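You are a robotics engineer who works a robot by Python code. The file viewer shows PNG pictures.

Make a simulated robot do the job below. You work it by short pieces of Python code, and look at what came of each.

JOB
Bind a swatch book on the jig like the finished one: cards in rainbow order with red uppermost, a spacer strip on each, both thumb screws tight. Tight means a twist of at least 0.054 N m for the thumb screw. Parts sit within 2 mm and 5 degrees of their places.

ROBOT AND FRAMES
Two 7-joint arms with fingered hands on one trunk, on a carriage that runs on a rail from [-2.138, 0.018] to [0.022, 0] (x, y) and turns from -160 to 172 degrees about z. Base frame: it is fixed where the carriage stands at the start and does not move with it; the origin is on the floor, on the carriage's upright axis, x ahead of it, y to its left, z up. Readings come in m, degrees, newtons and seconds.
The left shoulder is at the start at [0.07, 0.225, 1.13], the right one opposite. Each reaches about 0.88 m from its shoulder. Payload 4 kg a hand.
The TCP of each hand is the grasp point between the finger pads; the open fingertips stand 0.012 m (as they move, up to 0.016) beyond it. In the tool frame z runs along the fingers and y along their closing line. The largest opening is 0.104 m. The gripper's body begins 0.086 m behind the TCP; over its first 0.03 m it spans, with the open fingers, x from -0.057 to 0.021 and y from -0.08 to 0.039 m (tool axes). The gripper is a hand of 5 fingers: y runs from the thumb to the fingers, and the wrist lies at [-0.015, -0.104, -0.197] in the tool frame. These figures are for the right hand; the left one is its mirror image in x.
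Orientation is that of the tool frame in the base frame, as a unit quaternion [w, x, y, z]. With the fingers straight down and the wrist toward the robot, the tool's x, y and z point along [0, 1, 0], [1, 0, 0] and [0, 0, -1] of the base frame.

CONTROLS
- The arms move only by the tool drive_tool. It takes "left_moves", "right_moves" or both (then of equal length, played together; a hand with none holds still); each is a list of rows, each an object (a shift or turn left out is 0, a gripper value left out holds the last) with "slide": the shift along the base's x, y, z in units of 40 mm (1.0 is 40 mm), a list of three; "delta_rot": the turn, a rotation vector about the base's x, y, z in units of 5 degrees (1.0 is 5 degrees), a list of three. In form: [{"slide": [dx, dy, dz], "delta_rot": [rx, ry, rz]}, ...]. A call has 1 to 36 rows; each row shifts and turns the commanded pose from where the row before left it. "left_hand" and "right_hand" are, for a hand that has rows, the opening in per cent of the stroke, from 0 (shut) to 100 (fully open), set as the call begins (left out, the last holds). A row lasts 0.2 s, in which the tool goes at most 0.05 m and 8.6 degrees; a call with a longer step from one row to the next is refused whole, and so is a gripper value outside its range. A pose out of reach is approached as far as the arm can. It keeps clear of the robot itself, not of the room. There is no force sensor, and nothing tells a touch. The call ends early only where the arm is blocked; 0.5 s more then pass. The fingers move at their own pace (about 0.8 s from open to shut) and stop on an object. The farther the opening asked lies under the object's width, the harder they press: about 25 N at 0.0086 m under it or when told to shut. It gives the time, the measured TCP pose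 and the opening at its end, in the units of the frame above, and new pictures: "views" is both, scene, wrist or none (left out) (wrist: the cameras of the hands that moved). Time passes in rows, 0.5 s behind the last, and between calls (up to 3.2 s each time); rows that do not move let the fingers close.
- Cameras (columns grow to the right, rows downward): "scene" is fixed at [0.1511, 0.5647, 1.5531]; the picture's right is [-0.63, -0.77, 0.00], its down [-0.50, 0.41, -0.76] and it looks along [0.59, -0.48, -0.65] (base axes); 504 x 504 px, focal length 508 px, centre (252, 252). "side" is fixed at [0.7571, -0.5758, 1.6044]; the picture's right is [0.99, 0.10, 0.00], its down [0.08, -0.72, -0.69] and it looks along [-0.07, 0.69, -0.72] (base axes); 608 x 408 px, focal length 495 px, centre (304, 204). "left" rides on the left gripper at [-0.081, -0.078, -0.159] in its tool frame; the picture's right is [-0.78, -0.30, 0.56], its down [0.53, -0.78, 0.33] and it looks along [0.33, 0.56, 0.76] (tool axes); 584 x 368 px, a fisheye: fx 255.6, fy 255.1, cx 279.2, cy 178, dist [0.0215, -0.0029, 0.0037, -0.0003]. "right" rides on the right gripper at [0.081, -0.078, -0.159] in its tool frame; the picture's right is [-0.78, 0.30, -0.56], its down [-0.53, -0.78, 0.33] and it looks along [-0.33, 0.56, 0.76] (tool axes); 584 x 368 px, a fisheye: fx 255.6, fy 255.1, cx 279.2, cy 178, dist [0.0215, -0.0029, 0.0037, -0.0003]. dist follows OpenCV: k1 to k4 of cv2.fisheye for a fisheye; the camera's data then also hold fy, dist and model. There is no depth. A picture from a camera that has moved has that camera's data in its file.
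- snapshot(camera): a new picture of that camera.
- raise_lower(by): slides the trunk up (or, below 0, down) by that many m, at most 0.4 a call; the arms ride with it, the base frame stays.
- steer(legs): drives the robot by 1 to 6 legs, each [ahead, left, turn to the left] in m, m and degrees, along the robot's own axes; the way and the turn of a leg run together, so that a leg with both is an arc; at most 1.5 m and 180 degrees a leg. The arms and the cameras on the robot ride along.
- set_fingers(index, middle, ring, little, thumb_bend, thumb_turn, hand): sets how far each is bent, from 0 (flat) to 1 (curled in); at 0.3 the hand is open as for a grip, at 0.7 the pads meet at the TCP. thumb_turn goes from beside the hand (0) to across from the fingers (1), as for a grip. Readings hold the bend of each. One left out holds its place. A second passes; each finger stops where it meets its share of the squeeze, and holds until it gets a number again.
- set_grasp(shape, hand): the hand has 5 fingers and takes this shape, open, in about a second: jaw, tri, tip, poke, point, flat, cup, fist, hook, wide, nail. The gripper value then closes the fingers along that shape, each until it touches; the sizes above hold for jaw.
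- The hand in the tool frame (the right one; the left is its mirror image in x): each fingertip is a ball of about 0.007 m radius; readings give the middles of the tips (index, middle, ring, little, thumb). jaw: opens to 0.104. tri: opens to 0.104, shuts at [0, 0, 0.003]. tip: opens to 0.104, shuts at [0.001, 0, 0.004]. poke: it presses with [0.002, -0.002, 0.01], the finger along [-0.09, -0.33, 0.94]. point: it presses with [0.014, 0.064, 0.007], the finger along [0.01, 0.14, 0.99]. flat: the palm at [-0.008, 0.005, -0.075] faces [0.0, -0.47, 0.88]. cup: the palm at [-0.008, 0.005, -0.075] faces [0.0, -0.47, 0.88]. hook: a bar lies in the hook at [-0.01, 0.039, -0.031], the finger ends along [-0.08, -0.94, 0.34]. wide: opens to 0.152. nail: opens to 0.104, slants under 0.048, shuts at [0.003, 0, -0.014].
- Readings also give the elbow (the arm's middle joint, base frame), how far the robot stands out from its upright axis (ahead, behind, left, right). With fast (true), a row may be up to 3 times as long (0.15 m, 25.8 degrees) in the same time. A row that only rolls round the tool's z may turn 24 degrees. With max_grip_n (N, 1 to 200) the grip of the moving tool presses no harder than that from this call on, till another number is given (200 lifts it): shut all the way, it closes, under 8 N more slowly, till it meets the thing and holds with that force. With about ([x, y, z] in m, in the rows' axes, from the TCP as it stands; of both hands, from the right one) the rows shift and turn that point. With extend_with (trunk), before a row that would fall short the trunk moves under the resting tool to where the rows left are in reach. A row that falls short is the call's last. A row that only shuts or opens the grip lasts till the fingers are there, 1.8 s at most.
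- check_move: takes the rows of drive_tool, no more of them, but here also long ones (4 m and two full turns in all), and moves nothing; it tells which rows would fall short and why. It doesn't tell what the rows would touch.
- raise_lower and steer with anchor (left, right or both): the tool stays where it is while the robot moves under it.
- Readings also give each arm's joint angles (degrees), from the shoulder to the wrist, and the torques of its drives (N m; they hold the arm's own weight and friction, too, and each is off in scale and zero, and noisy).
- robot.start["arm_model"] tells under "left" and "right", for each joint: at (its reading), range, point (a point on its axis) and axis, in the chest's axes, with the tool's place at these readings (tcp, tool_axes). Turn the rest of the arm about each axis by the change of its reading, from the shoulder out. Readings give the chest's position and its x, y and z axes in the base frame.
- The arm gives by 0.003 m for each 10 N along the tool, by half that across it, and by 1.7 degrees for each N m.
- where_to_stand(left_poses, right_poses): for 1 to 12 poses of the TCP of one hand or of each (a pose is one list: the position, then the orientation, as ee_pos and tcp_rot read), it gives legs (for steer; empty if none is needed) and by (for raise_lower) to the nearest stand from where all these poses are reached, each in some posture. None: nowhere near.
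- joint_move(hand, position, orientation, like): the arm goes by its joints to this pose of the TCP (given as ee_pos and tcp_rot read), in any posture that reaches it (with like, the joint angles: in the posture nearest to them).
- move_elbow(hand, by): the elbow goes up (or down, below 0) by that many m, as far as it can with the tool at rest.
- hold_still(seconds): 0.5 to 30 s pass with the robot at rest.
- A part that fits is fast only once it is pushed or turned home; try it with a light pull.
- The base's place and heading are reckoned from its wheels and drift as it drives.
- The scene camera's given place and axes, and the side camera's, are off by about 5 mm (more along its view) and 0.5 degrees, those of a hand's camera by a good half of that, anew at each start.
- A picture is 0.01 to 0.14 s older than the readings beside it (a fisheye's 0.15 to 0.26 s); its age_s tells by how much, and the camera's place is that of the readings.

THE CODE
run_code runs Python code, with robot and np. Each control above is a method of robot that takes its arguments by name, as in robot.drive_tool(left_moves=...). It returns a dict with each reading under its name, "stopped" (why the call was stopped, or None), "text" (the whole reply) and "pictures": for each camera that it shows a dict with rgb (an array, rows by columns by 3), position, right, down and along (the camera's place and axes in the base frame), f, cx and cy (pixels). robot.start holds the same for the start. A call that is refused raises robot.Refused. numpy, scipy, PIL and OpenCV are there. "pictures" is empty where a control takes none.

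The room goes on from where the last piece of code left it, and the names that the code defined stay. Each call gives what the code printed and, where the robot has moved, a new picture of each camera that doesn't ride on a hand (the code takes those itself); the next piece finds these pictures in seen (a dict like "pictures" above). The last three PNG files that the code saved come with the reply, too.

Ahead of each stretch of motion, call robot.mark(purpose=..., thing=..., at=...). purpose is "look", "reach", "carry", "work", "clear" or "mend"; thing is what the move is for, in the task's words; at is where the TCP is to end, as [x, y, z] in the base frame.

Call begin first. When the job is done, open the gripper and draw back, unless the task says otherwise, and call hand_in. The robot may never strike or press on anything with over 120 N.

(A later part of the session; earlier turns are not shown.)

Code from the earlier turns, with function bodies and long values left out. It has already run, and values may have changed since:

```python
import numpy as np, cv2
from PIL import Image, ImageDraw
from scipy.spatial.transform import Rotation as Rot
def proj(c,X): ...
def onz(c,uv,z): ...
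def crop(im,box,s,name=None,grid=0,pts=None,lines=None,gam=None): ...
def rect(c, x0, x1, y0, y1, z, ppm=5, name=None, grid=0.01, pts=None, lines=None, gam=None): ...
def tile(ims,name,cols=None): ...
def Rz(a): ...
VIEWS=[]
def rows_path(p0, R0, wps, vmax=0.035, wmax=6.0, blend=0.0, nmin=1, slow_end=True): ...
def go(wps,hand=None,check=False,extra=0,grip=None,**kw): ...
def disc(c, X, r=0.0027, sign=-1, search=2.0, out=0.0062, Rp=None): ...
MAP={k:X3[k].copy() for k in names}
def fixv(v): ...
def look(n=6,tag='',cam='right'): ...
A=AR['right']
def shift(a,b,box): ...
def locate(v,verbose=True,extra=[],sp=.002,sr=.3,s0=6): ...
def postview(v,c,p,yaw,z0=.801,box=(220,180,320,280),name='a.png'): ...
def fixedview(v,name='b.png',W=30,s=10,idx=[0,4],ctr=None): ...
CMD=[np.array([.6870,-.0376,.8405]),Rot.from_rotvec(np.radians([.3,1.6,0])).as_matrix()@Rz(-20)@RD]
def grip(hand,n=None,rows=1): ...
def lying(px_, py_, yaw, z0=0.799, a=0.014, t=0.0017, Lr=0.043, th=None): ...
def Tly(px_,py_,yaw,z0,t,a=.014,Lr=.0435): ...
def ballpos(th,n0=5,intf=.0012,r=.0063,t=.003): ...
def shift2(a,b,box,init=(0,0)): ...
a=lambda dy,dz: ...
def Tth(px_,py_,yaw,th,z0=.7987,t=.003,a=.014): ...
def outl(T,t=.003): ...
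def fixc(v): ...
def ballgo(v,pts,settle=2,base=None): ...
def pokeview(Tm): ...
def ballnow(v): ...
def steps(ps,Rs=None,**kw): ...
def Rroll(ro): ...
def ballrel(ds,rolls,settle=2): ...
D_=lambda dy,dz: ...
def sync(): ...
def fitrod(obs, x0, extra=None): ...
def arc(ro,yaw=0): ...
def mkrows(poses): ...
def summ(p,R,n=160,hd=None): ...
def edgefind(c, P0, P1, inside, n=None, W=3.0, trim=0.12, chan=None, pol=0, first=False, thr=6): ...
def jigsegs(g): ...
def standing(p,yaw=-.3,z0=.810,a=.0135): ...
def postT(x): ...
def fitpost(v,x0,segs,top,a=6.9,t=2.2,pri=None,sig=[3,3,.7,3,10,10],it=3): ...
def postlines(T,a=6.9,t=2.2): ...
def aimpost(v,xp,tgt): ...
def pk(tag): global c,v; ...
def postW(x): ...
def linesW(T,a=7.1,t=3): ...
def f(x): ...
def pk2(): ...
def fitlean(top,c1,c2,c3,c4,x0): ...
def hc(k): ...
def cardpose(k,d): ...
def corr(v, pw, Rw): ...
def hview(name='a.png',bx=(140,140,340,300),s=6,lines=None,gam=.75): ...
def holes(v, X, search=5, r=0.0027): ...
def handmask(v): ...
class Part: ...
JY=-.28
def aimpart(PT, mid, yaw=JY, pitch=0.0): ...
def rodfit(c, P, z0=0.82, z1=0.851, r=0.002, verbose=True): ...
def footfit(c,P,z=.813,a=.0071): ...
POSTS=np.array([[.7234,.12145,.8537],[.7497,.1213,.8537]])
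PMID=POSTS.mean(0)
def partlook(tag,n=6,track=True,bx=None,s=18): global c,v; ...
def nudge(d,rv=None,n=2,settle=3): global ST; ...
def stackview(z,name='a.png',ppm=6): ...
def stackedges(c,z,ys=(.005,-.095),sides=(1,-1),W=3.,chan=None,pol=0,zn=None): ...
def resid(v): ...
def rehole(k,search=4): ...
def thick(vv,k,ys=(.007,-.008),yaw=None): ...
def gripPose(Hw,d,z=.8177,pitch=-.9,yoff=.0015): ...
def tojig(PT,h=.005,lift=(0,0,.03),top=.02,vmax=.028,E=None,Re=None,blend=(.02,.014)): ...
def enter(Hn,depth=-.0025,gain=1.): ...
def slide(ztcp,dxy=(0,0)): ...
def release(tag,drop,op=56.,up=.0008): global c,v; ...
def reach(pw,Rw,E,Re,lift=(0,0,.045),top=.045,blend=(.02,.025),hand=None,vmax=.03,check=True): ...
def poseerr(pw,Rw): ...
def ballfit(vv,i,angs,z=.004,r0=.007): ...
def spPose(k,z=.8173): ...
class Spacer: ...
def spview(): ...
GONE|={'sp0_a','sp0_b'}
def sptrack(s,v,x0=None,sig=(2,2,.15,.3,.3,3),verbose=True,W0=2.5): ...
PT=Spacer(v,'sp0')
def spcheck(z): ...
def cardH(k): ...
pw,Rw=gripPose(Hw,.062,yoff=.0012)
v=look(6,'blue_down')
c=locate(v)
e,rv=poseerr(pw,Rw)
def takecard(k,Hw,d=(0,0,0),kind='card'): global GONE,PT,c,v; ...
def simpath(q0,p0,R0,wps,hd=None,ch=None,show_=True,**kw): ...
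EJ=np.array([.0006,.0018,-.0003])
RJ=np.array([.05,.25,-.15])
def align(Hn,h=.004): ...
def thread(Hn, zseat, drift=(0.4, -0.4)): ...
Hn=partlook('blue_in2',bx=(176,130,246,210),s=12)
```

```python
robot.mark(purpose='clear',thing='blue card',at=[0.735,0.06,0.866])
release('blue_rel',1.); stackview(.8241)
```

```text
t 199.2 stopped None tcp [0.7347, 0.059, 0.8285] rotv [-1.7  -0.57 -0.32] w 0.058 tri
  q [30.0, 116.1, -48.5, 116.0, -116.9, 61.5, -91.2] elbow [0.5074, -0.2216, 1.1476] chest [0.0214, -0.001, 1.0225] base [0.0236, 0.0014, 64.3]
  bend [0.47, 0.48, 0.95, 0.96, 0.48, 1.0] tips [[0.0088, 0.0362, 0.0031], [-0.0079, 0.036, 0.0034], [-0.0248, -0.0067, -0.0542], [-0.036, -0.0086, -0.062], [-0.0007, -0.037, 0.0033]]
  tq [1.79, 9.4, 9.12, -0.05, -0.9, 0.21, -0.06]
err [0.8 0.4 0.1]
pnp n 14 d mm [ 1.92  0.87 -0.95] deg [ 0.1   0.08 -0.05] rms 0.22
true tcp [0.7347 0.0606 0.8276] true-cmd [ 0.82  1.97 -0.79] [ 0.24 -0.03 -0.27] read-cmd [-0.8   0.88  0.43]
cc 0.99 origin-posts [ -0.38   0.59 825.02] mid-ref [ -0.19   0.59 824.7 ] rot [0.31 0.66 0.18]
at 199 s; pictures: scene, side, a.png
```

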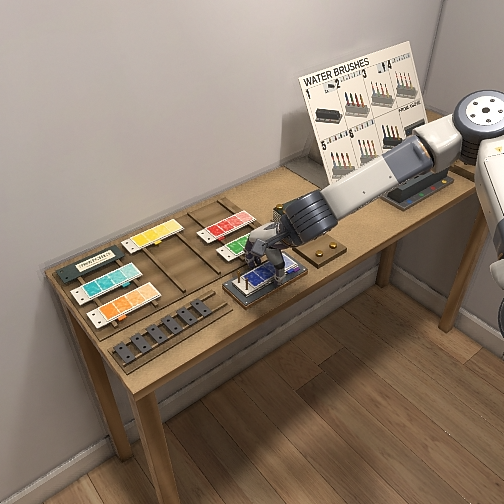

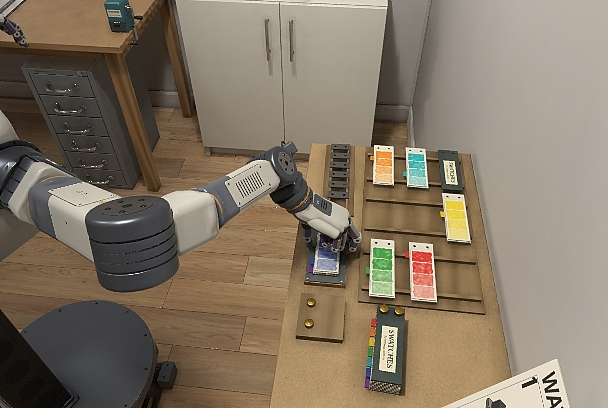

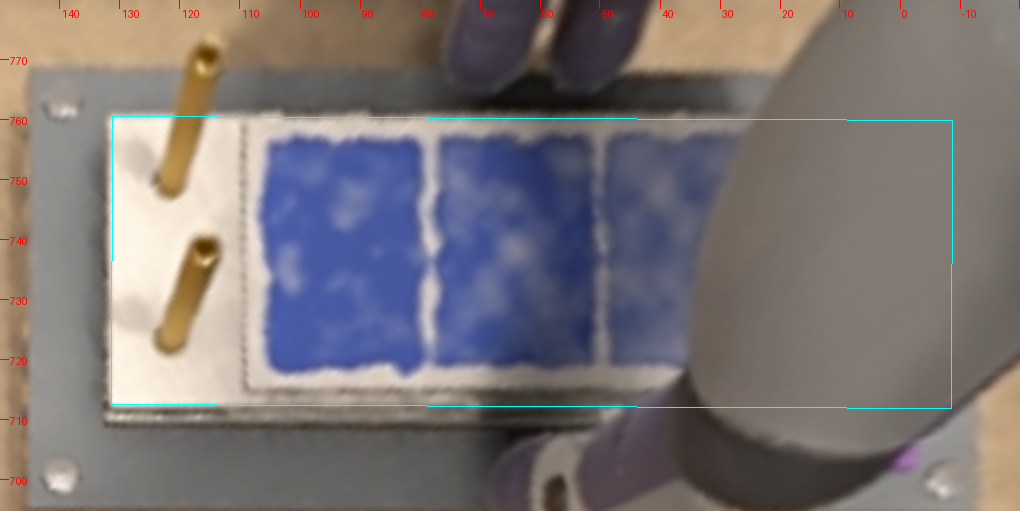

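```python
def gospacer(k,E,Re,lift=.038):
    global v,c,pw,Rw,e,rv
    pw,Rw=spPose(k)
    robot.mark(purpose='reach',thing='spacer strip',at=[float(x) for x in pw])
    r=reach(pw,Rw,E,Re,lift=(0,.005,max(.018,.868-CMD[0][2])),top=.05)
    v=look(6,k+'_down'); c=locate(v); e,rv=poseerr(pw,Rw); hview(bx=(200,150,340,290),s=7)
    print('spacer holes in tool',((np.array([MAP[k+'_a'],MAP[k+'_b']])-v['ptrue'])@v['Rtrue']*1e3).round(2))
gospacer('sp1',(.6,2.8,-1.7),(-.14,.14,-.32))
```

```text
t 201.7 stopped None tcp [0.7467, 0.2171, 0.8195] rotv [ 0.   -0.97  1.3 ] w 0.058 tri
  q [30.7, 71.0, -19.5, 100.9, -141.6, 95.8, -107.0] elbow [0.5751, -0.1049, 0.9385] chest [0.0204, 0.0004, 1.0271] base [0.0236, 0.0014, 64.3]
  bend [0.47, 0.48, 0.95, 0.96, 0.48, 1.0] tips [[0.0088, 0.0362, 0.0031], [-0.0079, 0.036, 0.0034], [-0.0248, -0.0067, -0.0542], [-0.0363, -0.0084, -0.0614], [-0.0007, -0.037, 0.0033]]
  tq [8.72, 8.86, 10.45, 4.52, -0.84, 0.06, 0.06]
  rows 12 err mm [0.2 1.4 0.5] deg [-0.15  0.07 -0.42]
pnp n 18 d mm [ 0.41  1.66 -1.49] deg [-0.11  0.01 -0.05] rms 0.15
true tcp [0.7473 0.2178 0.8183] true-cmd [ 0.82  2.06 -0.69] [ 0.    0.18 -0.28] read-cmd [0.5  0.77 0.67]
pose err mm [ 0.22 -0.74  1.01] deg [0.14 0.04 0.04]
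tips [[0.7854, 0.2263, 0.8158], [0.7856, 0.2096, 0.8155], [0.7124, 0.2149, 0.8145]]
spacer holes in tool [[ -0.56 -12.08   3.21]
 [ -0.57  13.98   3.56]]
at 202 s; pictures: scene, side, a.png
```

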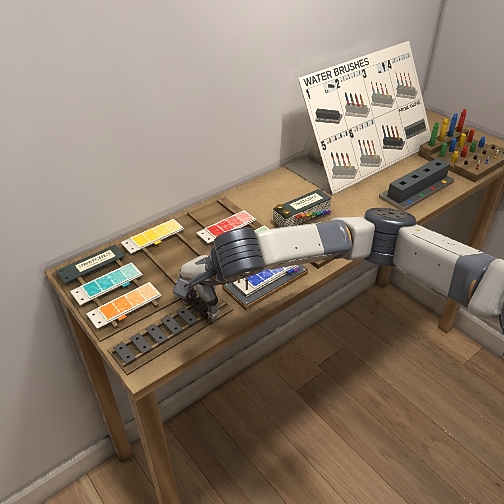

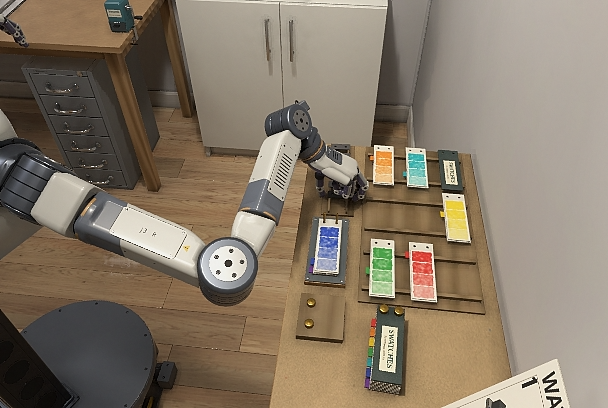

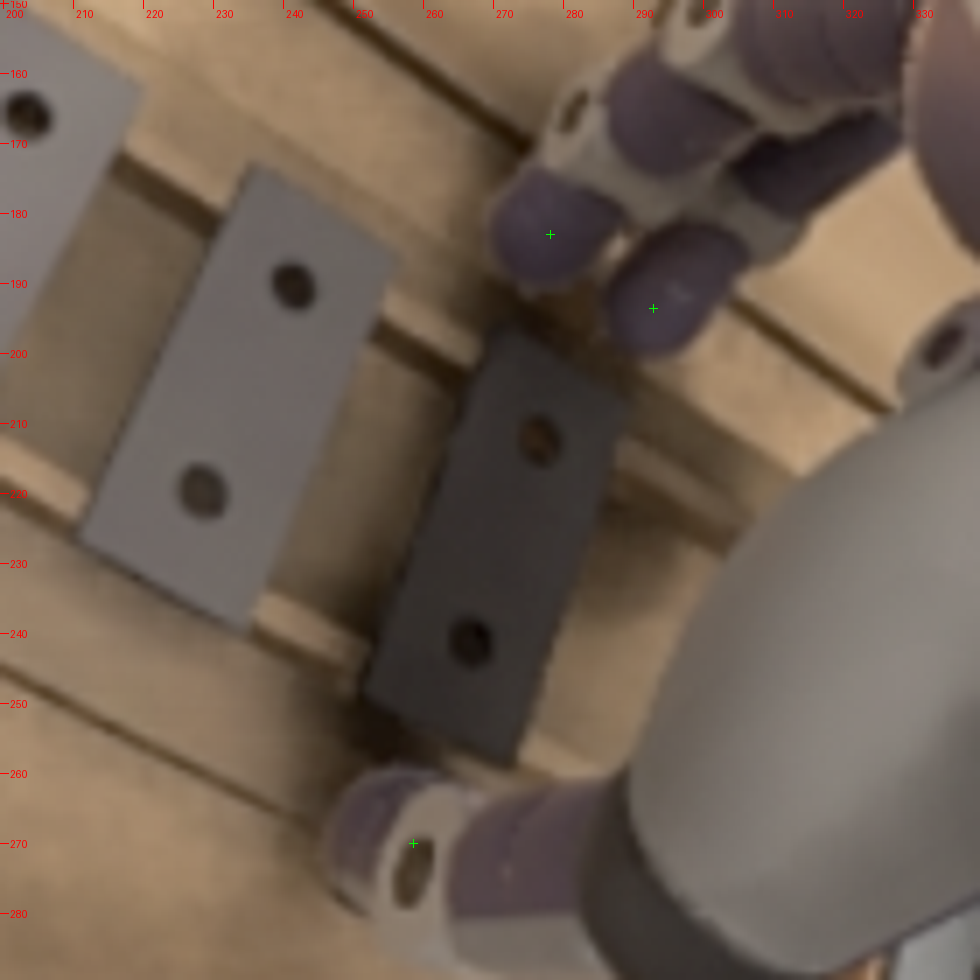

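```python
def takespacer(k):
    global v,c,e,rv,PT,GONE
    for i in range(3):
        if abs(e[1])<.65 and -.6<e[2]<.6: break
        nudge(-e*[.5,1,.85],n=1,settle=2); v=look(6,k+'_down2'); c=locate(v,verbose=False); e,rv=poseerr(pw,Rw)
    assert abs(e[1])<.8 and abs(e[2])<.75
    GONE|={k+'_a',k+'_b'}
    r=steps([CMD[0]]*3,right_hand=40.,max_grip_n=4)
    v=look(6,k+'_grip'); c=locate(v); e,rv=poseerr(pw,Rw); PT=Spacer(v,k); PT.track(v); spview()
takespacer('sp1')
```

```text
t 202.4 None q [30.6, 71.0, -19.5, 101.0, -141.7, 95.7, -106.9] tq [9.33, 8.41, 9.9, 4.65, -0.88, 0.02, 0.05] w 0.058 err [ 1.5  0.7 -0. ]
pose err mm [ 0.19 -0.42 -0.13] deg [0.2  0.04 0.05]
t 204.0 stopped None tcp [0.7479, 0.2172, 0.8185] rotv [ 0.08 -0.89  1.3 ] w 0.0449 tri
  q [30.6, 71.0, -19.5, 101.0, -141.6, 95.7, -106.9] elbow [0.5751, -0.1049, 0.9385] chest [0.0203, 0.0004, 1.0271] base [0.0236, 0.0014, 64.3]
  bend [0.54, 0.54, 0.99, 1.0, 0.53, 1.0] tips [[0.0087, 0.0281, 0.004], [-0.0075, 0.0281, 0.0045], [-0.0258, -0.0065, -0.0611], [-0.0358, -0.0085, -0.0676], [-0.0006, -0.0309, 0.0028]]
  tq [9.19, 8.6, 9.78, 4.58, -0.91, 0.05, -0.06]
err [1.5 0.7 0.4]
pnp n 16 d mm [-0.18  1.39 -1.62] deg [0.01 0.01 0.02] rms 0.09
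true tcp [0.7472 0.2181 0.8166] true-cmd [ 0.84  1.63 -1.55] [ 0.07  0.16 -0.3 ] read-cmd [1.02 0.16 0.11]
pose err mm [ 0.13 -0.43 -0.7 ] deg [0.21 0.02 0.02]
track [-0.23 -0.02 -0.01 -0.11  0.05 -0.79 -0.13] n 11 48 rms 0.50 holes(tool mm) [[-1.27, -11.96, 1.48], [-0.91, 14.04, 1.83]]
at 204 s; pictures: scene, side, a.png
```

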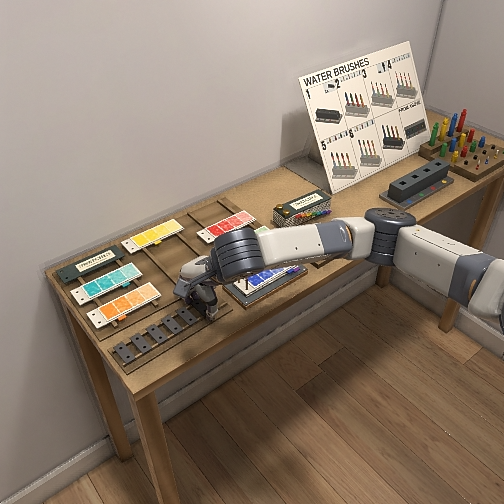

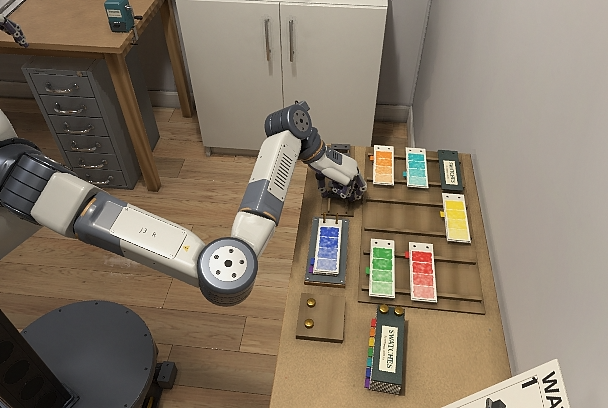

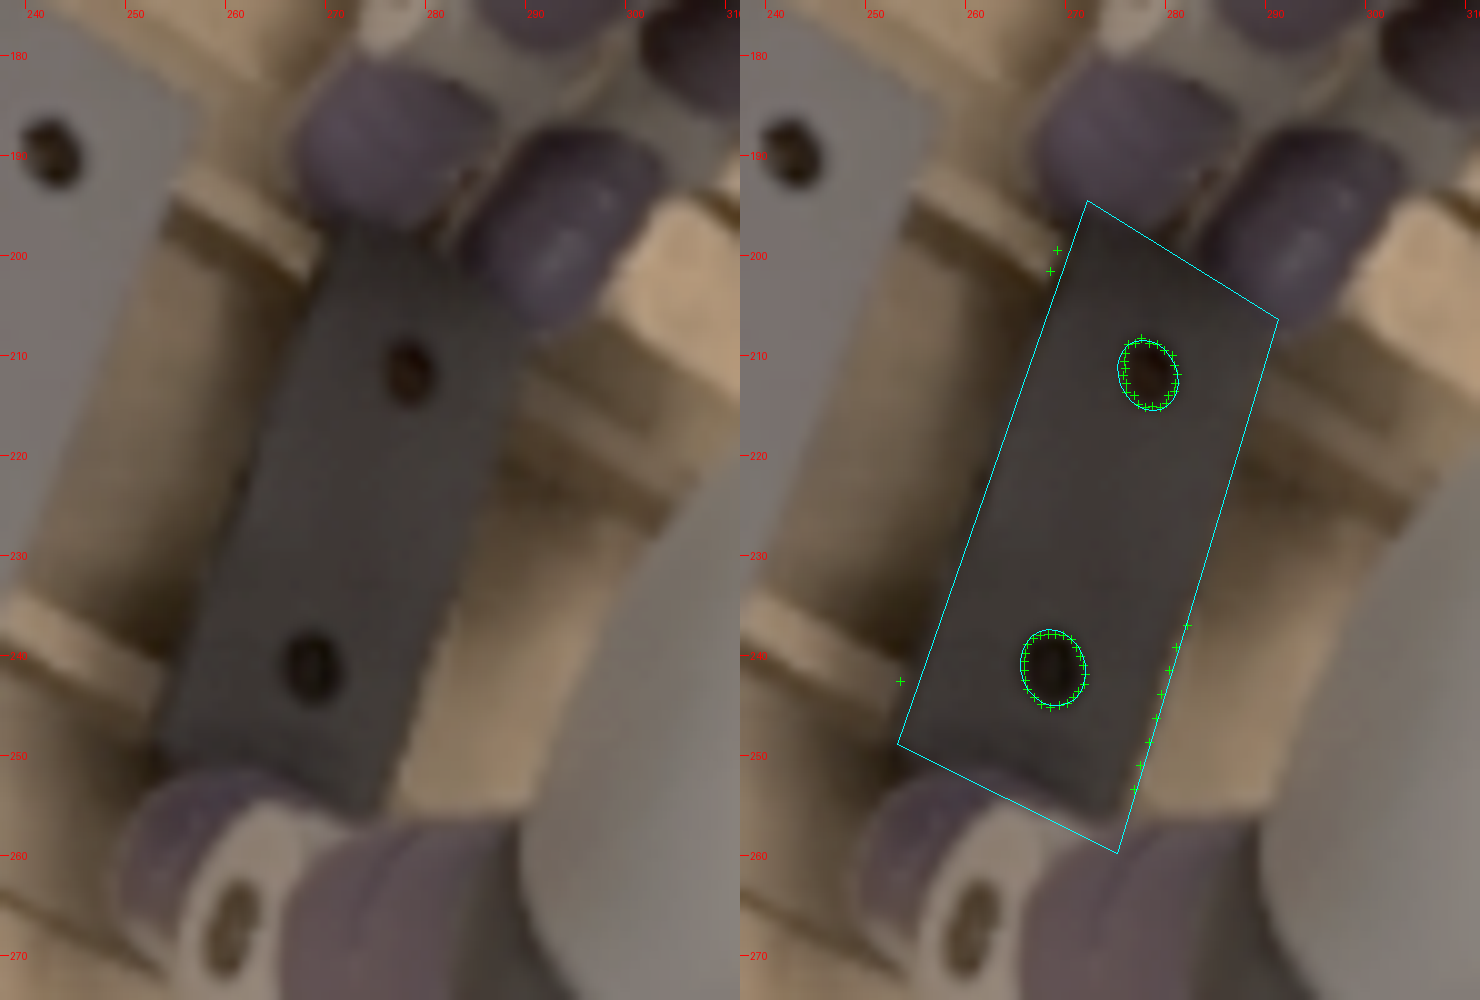

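```python
def tojig(PT,h=.005,lift=(0,0,.03),top=.02,vmax=.028,E=None,Re=None,blend=(.02,.014),via=None):
    pw,Rw=aimpart(PT,PMID+[0,0,h]); pn=pw-(EJ if E is None else E); Rn=Rot.from_rotvec(np.radians(RJ if Re is None else Re)).as_matrix().T@Rw
    wps=[(CMD[0]+np.array(lift),None)]+(via or [])+[(pn+[0,0,top],Rn),(pn,Rn)]
    o=simpath(ST['right_joint angles'],CMD[0],CMD[1],wps,show_=False,vmax=vmax,blend=blend); Q=np.array([x[0] for x in o])
    mar=np.minimum(Q-A.rng[:,0],A.rng[:,1]-Q).min(0); print('margins',mar.round(0),'end',Q[-1].round(0),'elbow',o[-1][1].round(2),'min elbow z %.2f'%min(x[1][2] for x in o))
    assert mar.min()>2.5
    rows,_,_=rows_path(CMD[0],CMD[1],wps,vmax=vmax,blend=blend); ck=robot.check_move(right_moves=rows)
    assert 'every row is in reach' in ck['text'],ck['text']
    return go(wps,vmax=vmax,blend=blend,extra=2)
robot.mark(purpose='carry',thing='spacer strip',at=[0.735,0.122,0.829])
PT.xp=PT.x.copy(); XG=PT.x.copy()
r=tojig(PT,lift=(-.002,-.004,.058),top=.017,E=np.array([.0008,.002,-.0011]),Re=[.05,.2,-.2],blend=(.025,.012),vmax=.025)
Hn=partlook('sp1_al1')
```

```text
margins [ 84.  39. 116.  31.  23.  14.  62.] end [  23.  108.  -31.  113. -116.   73.  -92.] elbow [ 0.54 -0.2   1.12] min elbow z 0.94
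t 206.3 stopped None tcp [0.7356, 0.1208, 0.8613] rotv [ 0.41 -1.05 -0.97] w 0.0412 tri
  q [23.4, 107.6, -30.2, 112.4, -115.9, 73.7, -92.0] elbow [0.5413, -0.1965, 1.116] chest [0.0204, -0.0, 1.022] base [0.0236, 0.0014, 64.3]
  bend [0.54, 0.54, 0.95, 0.96, 0.55, 1.0] tips [[0.0087, 0.0281, 0.004], [-0.0081, 0.0277, 0.0037], [-0.025, -0.0065, -0.0547], [-0.0355, -0.0093, -0.0619], [-0.0003, -0.0287, 0.0029]]
  tq [3.54, 9.36, 10.3, 0.38, -0.95, 0.2, -0.04]
  rows 11 err mm [ 0.9  0.3 -0.1] deg [ 0.29 -0.08 -0.1 ]
pnp n 19 d mm [-0.07  1.34 -2.94] deg [ 0.05  0.13 -0.06] rms 0.29
true tcp [0.7358 0.1224 0.8602] true-cmd [ 1.1   1.96 -1.21] [ 0.41  0.14 -0.06] read-cmd [1.6  0.55 1.99]
track [ 1.27 -1.57  0.01 -0.03  0.05 -3.65 -0.25] n 14 28 rms 1.40 holes(tool mm) [[-0.36, -13.43, 1.49], [1.29, 12.51, 1.87]]
holes-posts mm [[-1.0, 0.86, 4.86], [-1.33, 2.24, 4.86]] mean [-1.17  1.55  4.86] rot [0.32 0.   2.72]
at 206 s; pictures: scene, side, a.png
```

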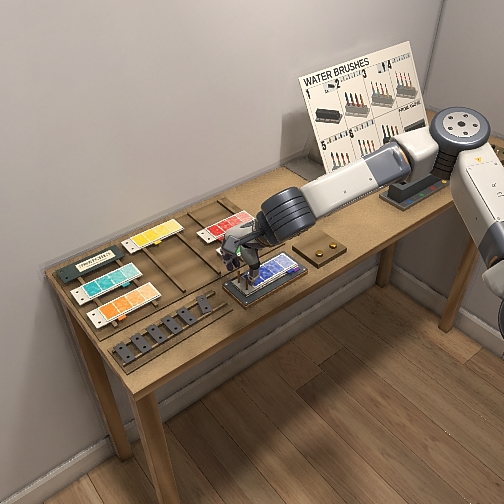

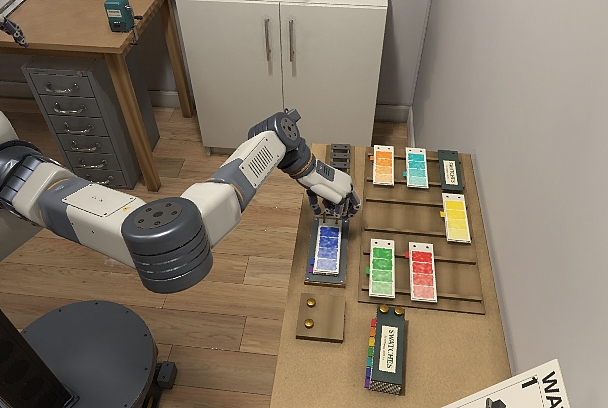

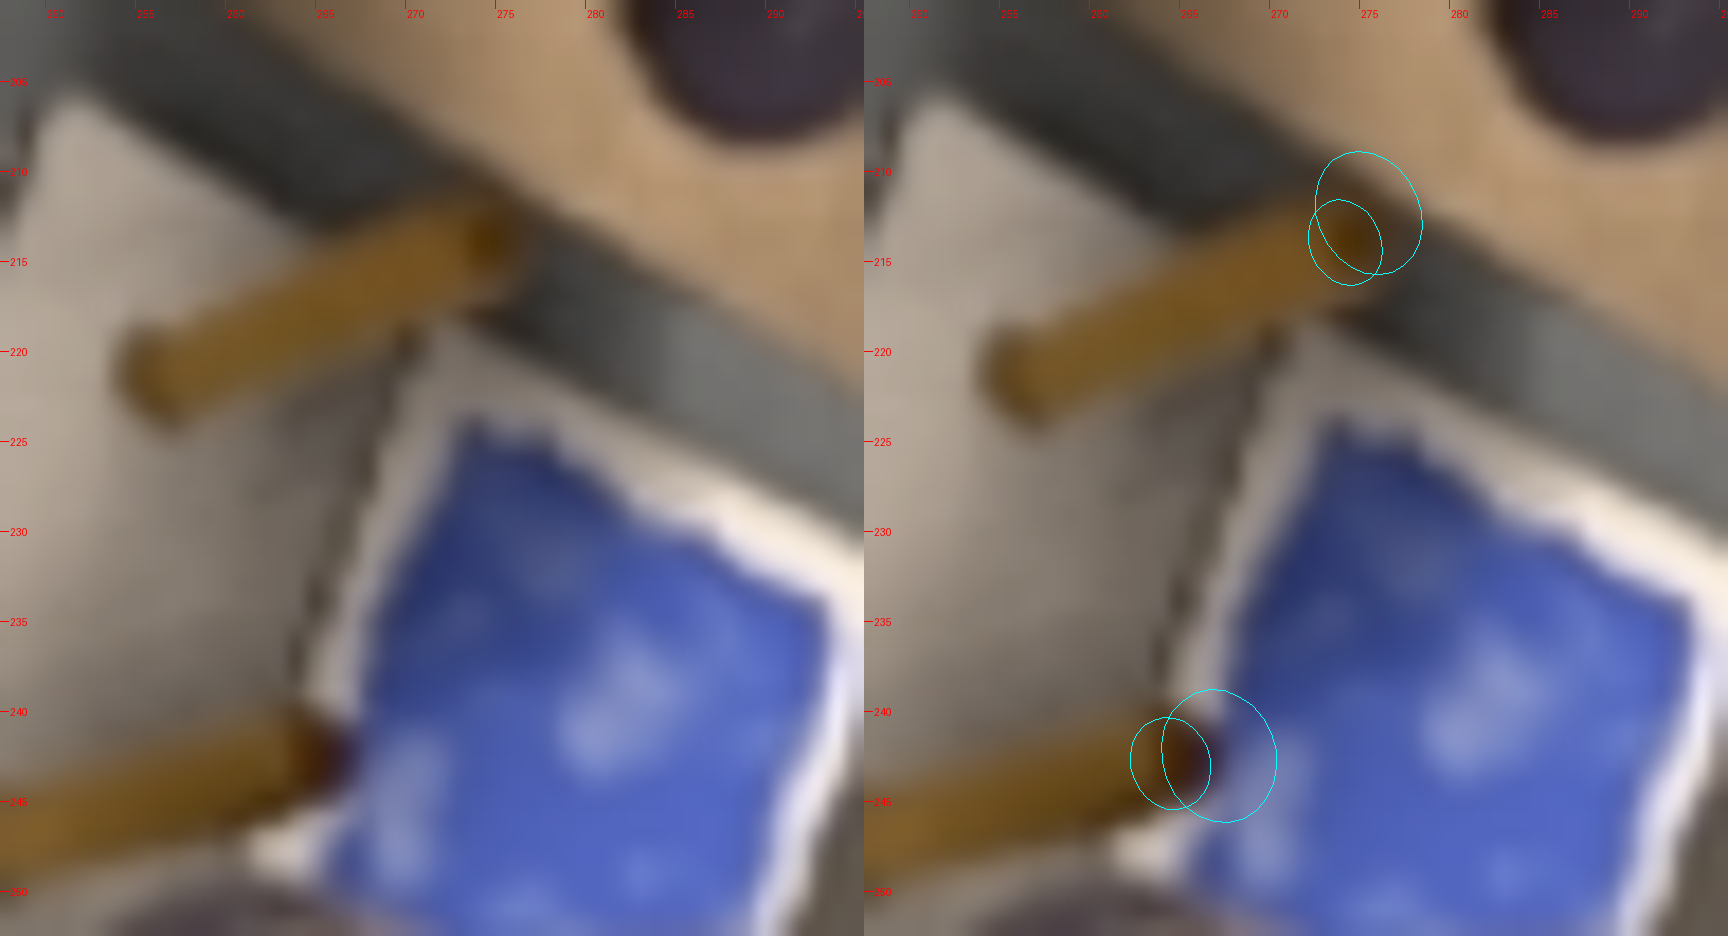

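```python
im=np.clip(v['f32'],0,255).astype(np.uint8)
Image.fromarray(im).resize((1168,736),Image.BICUBIC).save('b.png')
cc=dict(c); cc['rgb']=im
rect(cc,.70,.80,.10,.31,.8149,ppm=7,name='a.png',gam=.7,pts=[MAP[k] for k in ('sp1_a','sp1_b','sp2_a','sp2_b')])
```

```text
at 206 s; pictures: b.png, a.png
```

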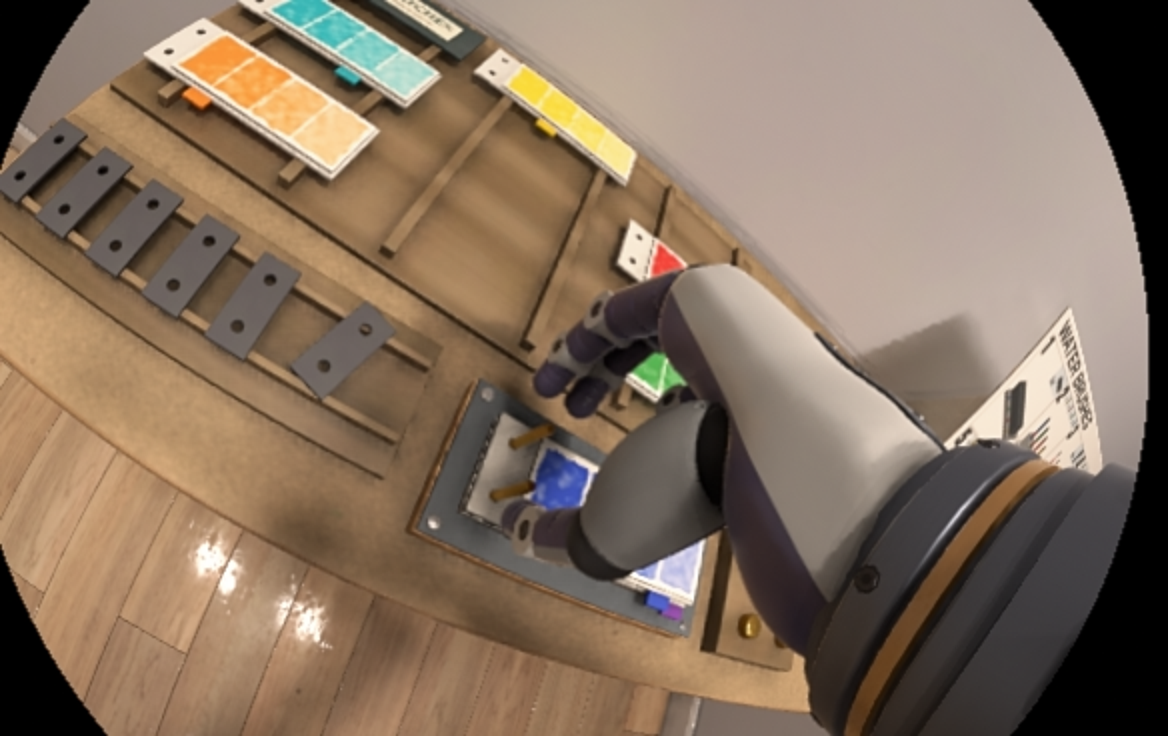

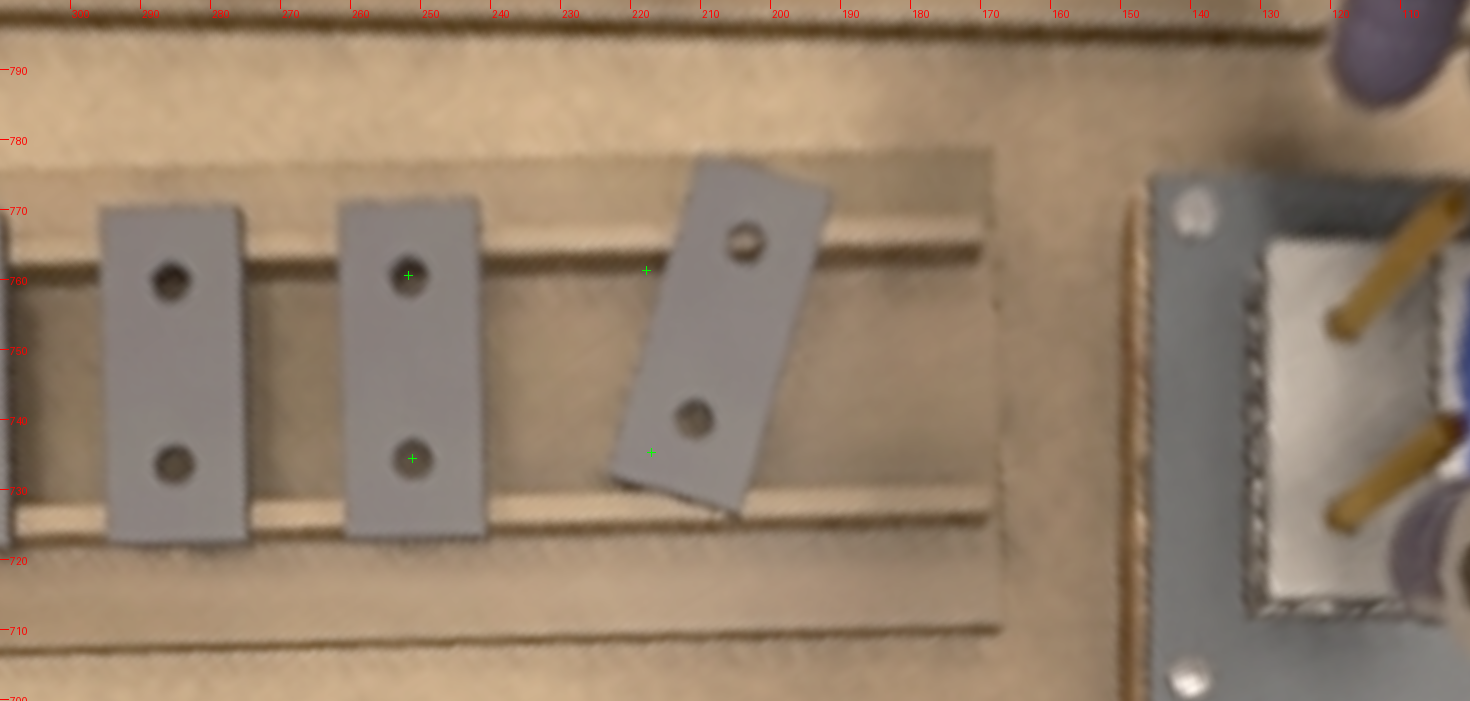

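```python
def V(tg): return [x for x in VIEWS if x['tag']==tg][-1]
for t1,t2 in (('sp1_down','sp1_down2'),('sp1_down2','sp1_grip'),('sp0_down2','sp0_grip'),('blue_down','blue_grip'),('purple_down4','purple_grip3')):
    a,b=V(t1),V(t2); print(t1,t2,((b['ptrue']-a['ptrue'])*1e3).round(2),{k:(b['obs'][k]['uv']-a['obs'][k]['uv']).round(2).tolist() for k in a['obs'] if k in b['obs']})
ims=[]
for tg in ('sp0_grip','sp0_lift','sp1_grip'):
    vv=V(tg); ims.append(crop(np.clip(vv['f32'],0,255).astype(np.uint8),(242,176,308,276),9,grid=10,gam=.5))
tile(ims,'a.png')
Hs=np.array([onz(c,disc(c,np.array(x),search=4)['uv'],.8149) for x in ([.7402,.2108,.8149],[.7654,.2035,.8149])]); print(Hs,np.linalg.norm(Hs[1]-Hs[0]),np.degrees(np.arctan2(*(Hs[1]-Hs[0])[1::-1])))
```

```text
sp1_down sp1_down2 [-0.03  0.32 -1.14] {'orange_a': [0.54, -0.58], 'orange_b': [0.54, -0.64], 'teal_a': [0.51, -0.51], 'teal_b': [0.74, -0.39], 'yellow_a': [0.79, -0.27], 'yellow_b': [0.67, -0.37], 'sp6_a': [0.24, -0.63], 'sp6_b': [0.39, -0.62], 'sp5_a': [0.39, -0.59], 'sp5_b': [0.48, -0.6], 'sp4_a': [0.59, -0.36], 'sp4_b': [0.65, -0.45], 'sp3_a': [0.84, -0.24], 'sp3_b': [0.98, -0.41], 'sp2_a': [1.12, -0.17], 'sp2_b': [1.03, -0.25], 'sp1_a': [1.01, -0.03], 'j2': [1.11, 0.08]}
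sp1_down2 sp1_grip [-0.06 -0.01 -0.58] {'orange_a': [0.13, -0.45], 'orange_b': [0.12, -0.41], 'teal_a': [0.09, -0.34], 'teal_b': [-0.11, -0.49], 'yellow_a': [0.12, -0.29], 'yellow_b': [0.23, -0.2], 'sp6_a': [-0.03, -0.39], 'sp6_b': [0.02, -0.47], 'sp5_a': [0.01, -0.38], 'sp5_b': [0.03, -0.34], 'sp4_a': [0.09, -0.36], 'sp4_b': [0.13, -0.43], 'sp3_a': [0.21, -0.28], 'sp3_b': [0.23, -0.4], 'sp2_a': [0.19, -0.14], 'sp2_b': [0.32, -0.25]}
sp0_down2 sp0_grip [ 0.69 -0.63 -0.11] {'orange_a': [-0.97, -0.12], 'orange_b': [-0.76, -0.1], 'yellow_a': [-0.35, -0.15], 'yellow_b': [-0.4, -0.32], 'blue_a': [-0.18, -0.08], 'blue_b': [-0.23, -0.08], 'sp6_a': [-1.19, 0.14], 'sp6_b': [-1.18, 0.03], 'sp5_a': [-1.33, 0.08], 'sp5_b': [-1.27, 0.05], 'sp4_a': [-1.32, 0.13], 'sp4_b': [-1.25, 0.04], 'sp3_a': [-1.31, 0.23], 'sp3_b': [-1.36, 0.17], 'sp2_a': [-1.28, 0.31], 'sp2_b': [-1.01, 0.1], 'sp1_a': [-1.07, 0.43], 'sp1_b': [-0.98, 0.36], 'j2': [-1.19, 0.61]}
blue_down blue_grip [-0.15 -0.25 -0.74] {'yellow_a': [-0.16, -0.14], 'yellow_b': [-0.22, -0.06], 'red_a': [-0.18, -0.24], 'red_b': [-0.15, -0.32]}
purple_down4 purple_grip3 [-0.05  0.17  0.1 ] {'orange_a': [0.07, 0.31], 'orange_b': [-0.07, 0.31], 'teal_a': [-0.06, 0.26], 'teal_b': [0.05, 0.34], 'yellow_a': [0.03, 0.14], 'yellow_b': [0.08, 0.1], 'green_a': [0.05, -0.03], 'sp4_b': [0.27, 0.29], 'sp3_a': [0.28, 0.23], 'sp0_a': [0.27, 0.02], 'sp0_b': [0.35, 0.11], 'j1': [0.14, 0.07]}
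[[0.74023849 0.21073275 0.8149    ]
 [0.76515497 0.2034442  0.8149    ]] 0.025960629799876993 -16.305223080717102
at 206 s; pictures: a.png
```

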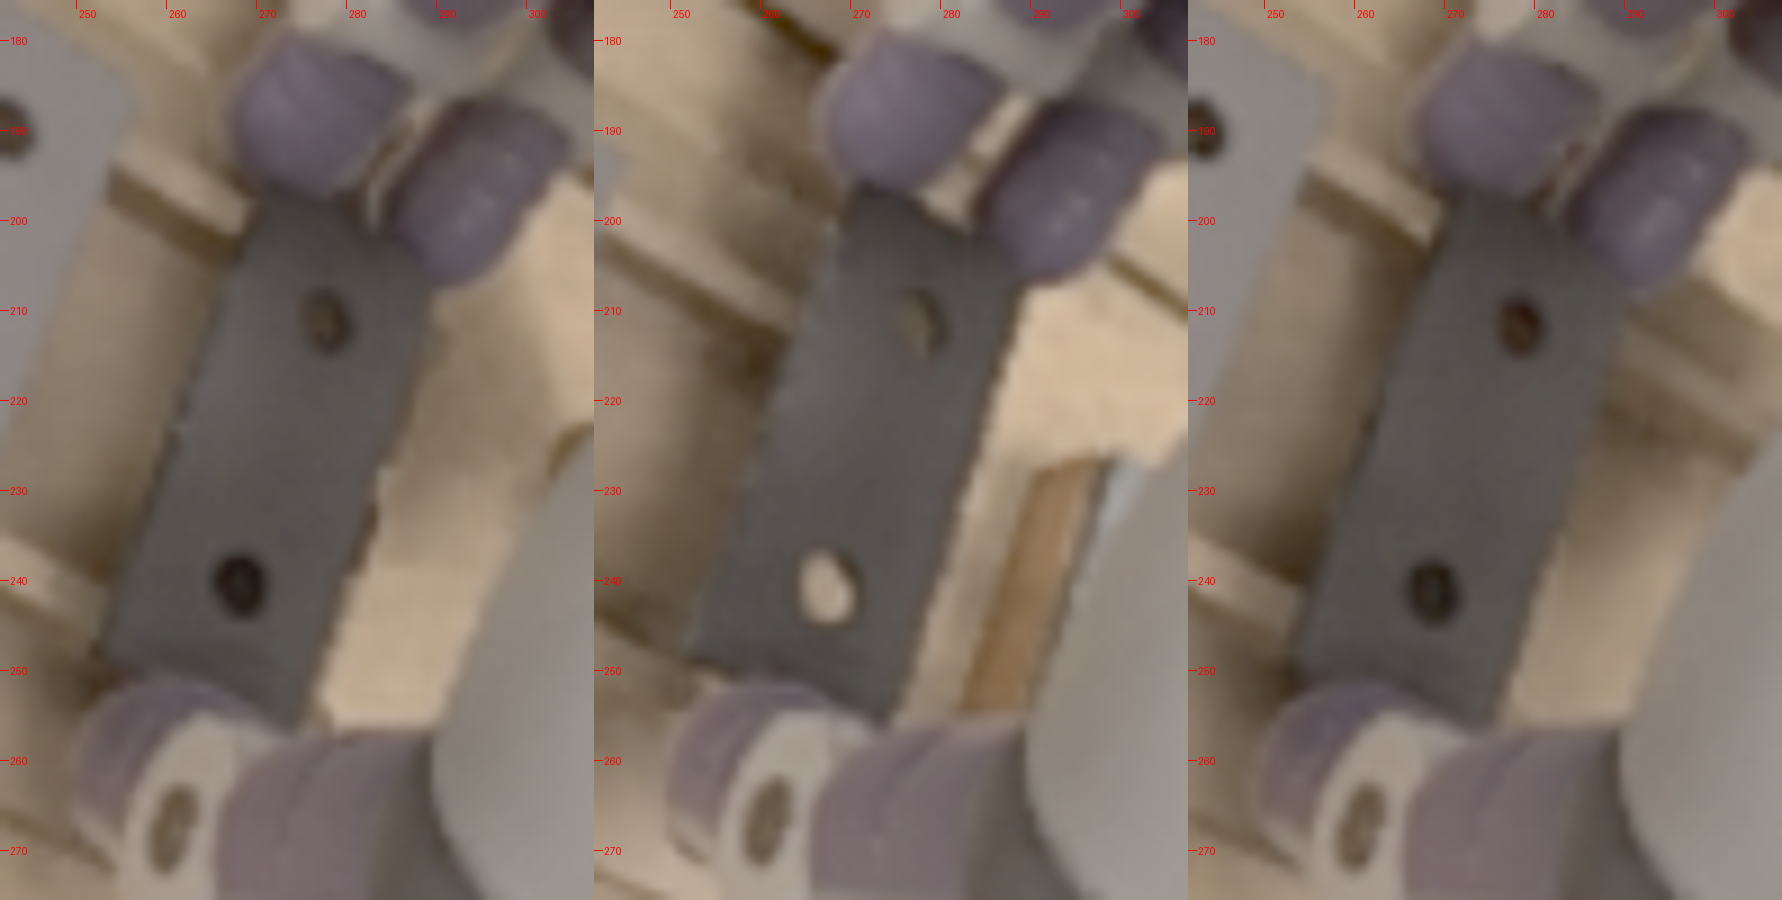

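```python
O=hc('sp0'); Rs_=Rz(1.4); ims=[]
def prof(vv,y0,y1,z):
    xs=np.arange(-.03,.03,.0001); ys=np.linspace(y0,y1,25); P=np.stack(np.broadcast_arrays(xs[:,None],ys[None,:],0.),-1)@Rs_.T+[O[0],O[1],z]
    u=proj(vv['pnp'],P).astype(np.float32); return xs*1e3,cv2.remap(vv['f32'],u[...,0],u[...,1],cv2.INTER_CUBIC).mean((1,2)),(vv['pnp']['t']-[O[0],O[1],z])
I=Image.new('RGB',(1300,900),'white'); d=ImageDraw.Draw(I)
for j,(tg,col) in enumerate((('sp1_al1','red'),('sp0_down','orange'),('p2over','blue'),('posts','green'),('p2in2','black'))):
    vv=V(tg); xs,p_,ct_=prof(vv,.0485,.054,.813) if j>0 else prof(vv,-.008,.002,.813); print(tg,ct_.round(3))
    d.line([(650+x*21,880-y*5) for x,y in zip(xs,p_)],fill=col,width=2); d.text((10,10+15*j),tg,fill=col)
for x in range(-30,31,2): d.line([(650+x*21,0),(650+x*21,900)],fill=(220,220,220)); d.text((650+x*21,885),str(x),fill='black')
I.save('a.png')
```

```text
sp1_al1 [-0.092  0.021  0.207]
sp0_down [-0.083  0.083  0.163]
p2over [0.058 0.02  0.202]
posts [0.036 0.008 0.235]
p2in2 [0.035 0.007 0.167]
at 206 s; pictures: a.png
```

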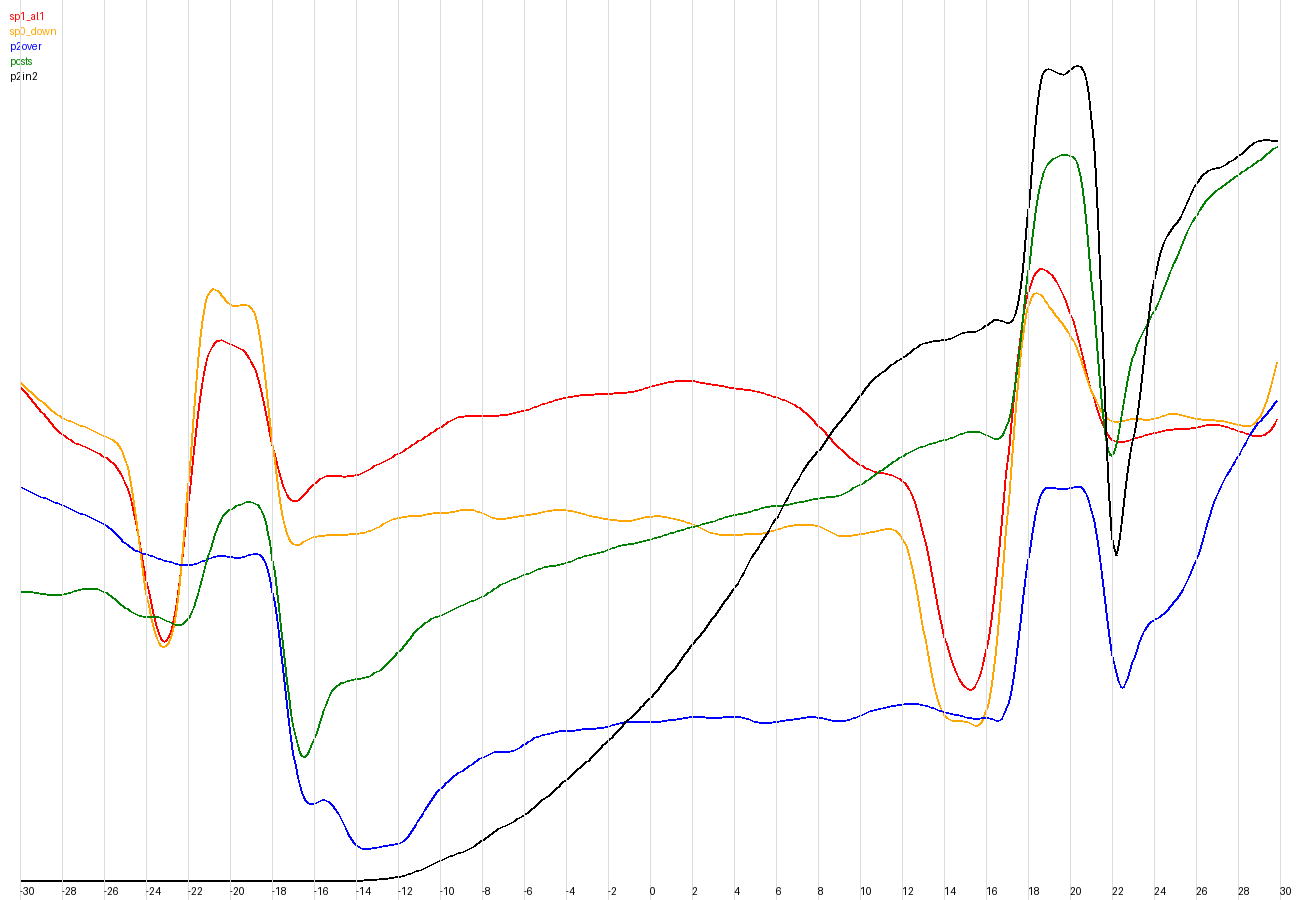

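```python
from scipy.optimize import minimize
def pushsim(x0,h,mu,g0=31,g1=23.9,st=.25,ret=False):
    x=np.array(x0,float); hx,hy,ht=h; Rh=Rz(ht)[:2,:2]; rad=np.array([7.3,6.5,6.5])
    def balls(g):
        B=np.array([[-g-rad[0],0],[g+rad[1],8.45],[g+rad[2],-8.45]])@Rh.T+[hx,hy]
        for i in range(3):
            sgn=-1 if i==0 else 1; ex=21.5+rad[i]-sgn*B[i,0]
            if ex>0: B[i]+=sgn*Rh[:,0]*ex/Rh[0,0]
        return B
    Bp=balls(g0); pen=0
    for g in np.arange(g0-st,g1-1e-6,-st):
        B=balls(g); dB=B-Bp; R=Rz(x[2])[:2,:2]; cons=[]
        for i in range(3):
            l=(Bp[i]-x[:2])@R; cp=np.clip(l,[-24,-10],[24,10]); dd=np.linalg.norm(l-cp); n=R@((cp-l)/dd); gap=dd-rad[i]; r=R@cp; t=np.array([-n[1],n[0]])
            if gap<1.:
                for s in (1,-1):
                    w=n+s*mu*t; cons.append((np.r_[w,(r[0]*w[1]-r[1]*w[0])/20],gap-w@dB[i]))
        if cons:
            Am=np.array([c_[0] for c_ in cons]); b=np.array([c_[1] for c_ in cons]); lam=1e4
            W=np.diag([1,1,(19/20)**2])
            o=minimize(lambda u:u@W@u+lam*np.sum(np.minimum(Am@u+b,0)**2),np.zeros(3),jac=lambda u:2*W@u+2*lam*Am.T@np.minimum(Am@u+b,0),method='BFGS'); u=o.x
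            pen=max(pen,-np.min(Am@u+b)); x+=[u[0],u[1],np.degrees(u[2]/20)]
        Bp=B
    return x,pen
X0=np.r_[(Hs.mean(0)-O)[:2]@Rs_[:2,:2]*1e3,-16.3-1.4]; print(X0)
for ht in (-8,-4,0):
    for hy in (20,21.5,23,24.5):
        print(ht,hy,[np.r_[(o_:=pushsim(X0,(0,hy,ht),mu))[0],o_[1]].round(1).tolist() for mu in (0.05,.3,.8)])
```

```text
[  4.05661578  23.76765914 -17.7       ]
-8 20 [[0.6, 24.5, -7.7, 0.0], [0.5, 23.8, -8.5, 0.1], [0.5, 23.8, -14.6, 1.0]]
-8 21.5 [[0.5, 24.8, -8.0, 0.0], [-0.2, 20.1, -8.0, 0.0], [0.1, 23.7, -14.6, 1.0]]
-8 23 [[-0.4, 20.4, -8.8, 0.0], [-0.5, 19.8, -7.4, 0.2], [-0.2, 23.5, -15.6, 0.9]]
-8 24.5 [[0.8, 23.3, -21.0, 0.0], [-0.7, 20.1, -24.7, 0.2], [-0.3, 23.6, -16.1, 0.5]]
-4 20 [[0.3, 23.7, -3.7, 0.0], [-1.5, 5.8, 21.1, 0.1], [0.1, 23.3, -12.6, 1.4]]
-4 21.5 [[-0.3, 17.7, -9.9, 0.0], [-0.3, 19.2, -6.9, 0.1], [0.0, 22.6, -15.6, 1.3]]
-4 23 [[1.0, 22.5, -18.9, 0.0], [1.3, 23.0, -20.4, 0.1], [0.3, 23.1, -16.7, 0.8]]
-4 24.5 [[1.1, 24.2, -19.4, 0.0], [1.1, 24.2, -19.3, 0.0], [1.0, 23.9, -18.6, 0.0]]
0 20 [[2.0, 22.5, -22.7, 0.0], [2.2, 23.1, -25.1, 0.0], [3.7, -8.4, -88.7, 1.4]]
0 21.5 [[1.9, 23.6, -21.7, 0.0], [1.8, 23.3, -21.0, 0.1], [3.1, 6.1, -55.2, 0.8]]
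0 23 [[2.0, 25.1, -21.8, 0.3], [1.7, 24.1, -19.2, 0.2], [1.7, 24.0, -19.1, 0.2]]
0 24.5 [[1.1, 24.2, -15.2, 0.0], [1.3, 24.2, -17.7, 0.3], [1.3, 24.2, -18.8, 0.4]]
at 206 s; pictures: none, as the robot has not moved
```

```python
for ht in (-17.7,-15):
    for lat in (-1,-.5,0,.5,1):
        h=X0[:2]+Rz(-17.7)[:2,:2]@[-3.1,lat]; out=[]
        for mu in (.05,.3,.8):
            x,pen=pushsim(X0,(h[0],h[1],ht),mu,g1=23.7)
            B=(np.array([[-31,0],[30.2,8.45],[30.2,-8.45]])@Rz(ht)[:2,:2].T+h-x[:2])@Rz(x[2])[:2,:2]
            out.append((x.round(1).tolist(),B[:,1].round(1).tolist(),round(pen,1)))
        print(ht,lat,out)
```

```text
-17.7 -1 [([1.2, 24.6, -14.4], [0.8, 5.8, -11.1], 0.1), ([1.1, 24.6, -16.6], [-0.3, 7.0, -9.9], 0.3), ([1.1, 24.6, -17.3], [-0.7, 7.3, -9.6], 0.3)]
-17.7 -0.5 [([1.2, 24.6, -14.9], [1.1, 6.5, -10.4], 0.0), ([1.0, 24.6, -16.9], [0.1, 7.7, -9.2], 0.2), ([1.0, 24.6, -17.3], [-0.2, 7.9, -9.0], 0.2)]
-17.7 0 [([1.0, 24.7, -16.3], [0.8, 7.7, -9.2], 0.0), ([0.9, 24.7, -17.2], [0.3, 8.3, -8.6], 0.1), ([0.9, 24.7, -17.4], [0.3, 8.4, -8.5], 0.1)]
-17.7 0.5 [([0.9, 24.7, -17.1], [0.8, 8.7, -8.2], 0.0), ([0.9, 24.6, -17.4], [0.8, 8.9, -8.0], 0.0), ([0.9, 24.7, -17.5], [0.7, 8.9, -8.0], 0.0)]
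-17.7 1 [([0.9, 24.7, -17.2], [1.3, 9.2, -7.7], 0.0), ([0.9, 24.7, -17.4], [1.3, 9.4, -7.5], 0.0), ([0.9, 24.7, -17.4], [1.3, 9.4, -7.5], 0.0)]
-15 -1 [([1.0, 24.5, -14.4], [-0.4, 7.4, -9.5], 0.3), ([0.8, 23.9, -15.1], [-0.2, 8.4, -8.5], 0.4), ([0.8, 24.0, -15.9], [-0.7, 8.7, -8.2], 0.4)]
-15 -0.5 [([0.9, 24.5, -14.9], [-0.3, 8.1, -8.8], 0.3), ([0.8, 23.9, -15.3], [0.2, 9.0, -7.9], 0.4), ([0.8, 23.9, -15.9], [-0.2, 9.3, -7.6], 0.4)]
-15 0 [([1.0, 24.5, -15.0], [0.2, 8.6, -8.3], 0.3), ([0.8, 23.9, -15.3], [0.7, 9.5, -7.4], 0.4), ([0.8, 23.9, -15.9], [0.4, 9.8, -7.1], 0.4)]
-15 0.5 [([1.0, 24.5, -15.0], [0.8, 9.2, -7.7], 0.3), ([0.8, 23.8, -15.4], [1.2, 10.1, -6.8], 0.4), ([0.8, 23.9, -15.9], [0.9, 10.3, -6.6], 0.4)]
-15 1 [([0.9, 24.3, -15.0], [1.5, 9.9, -7.0], 0.2), ([0.7, 23.8, -15.6], [1.7, 10.7, -6.2], 0.3), ([0.8, 23.9, -16.0], [1.3, 10.8, -6.1], 0.2)]
at 206 s; pictures: none, as the robot has not moved
```

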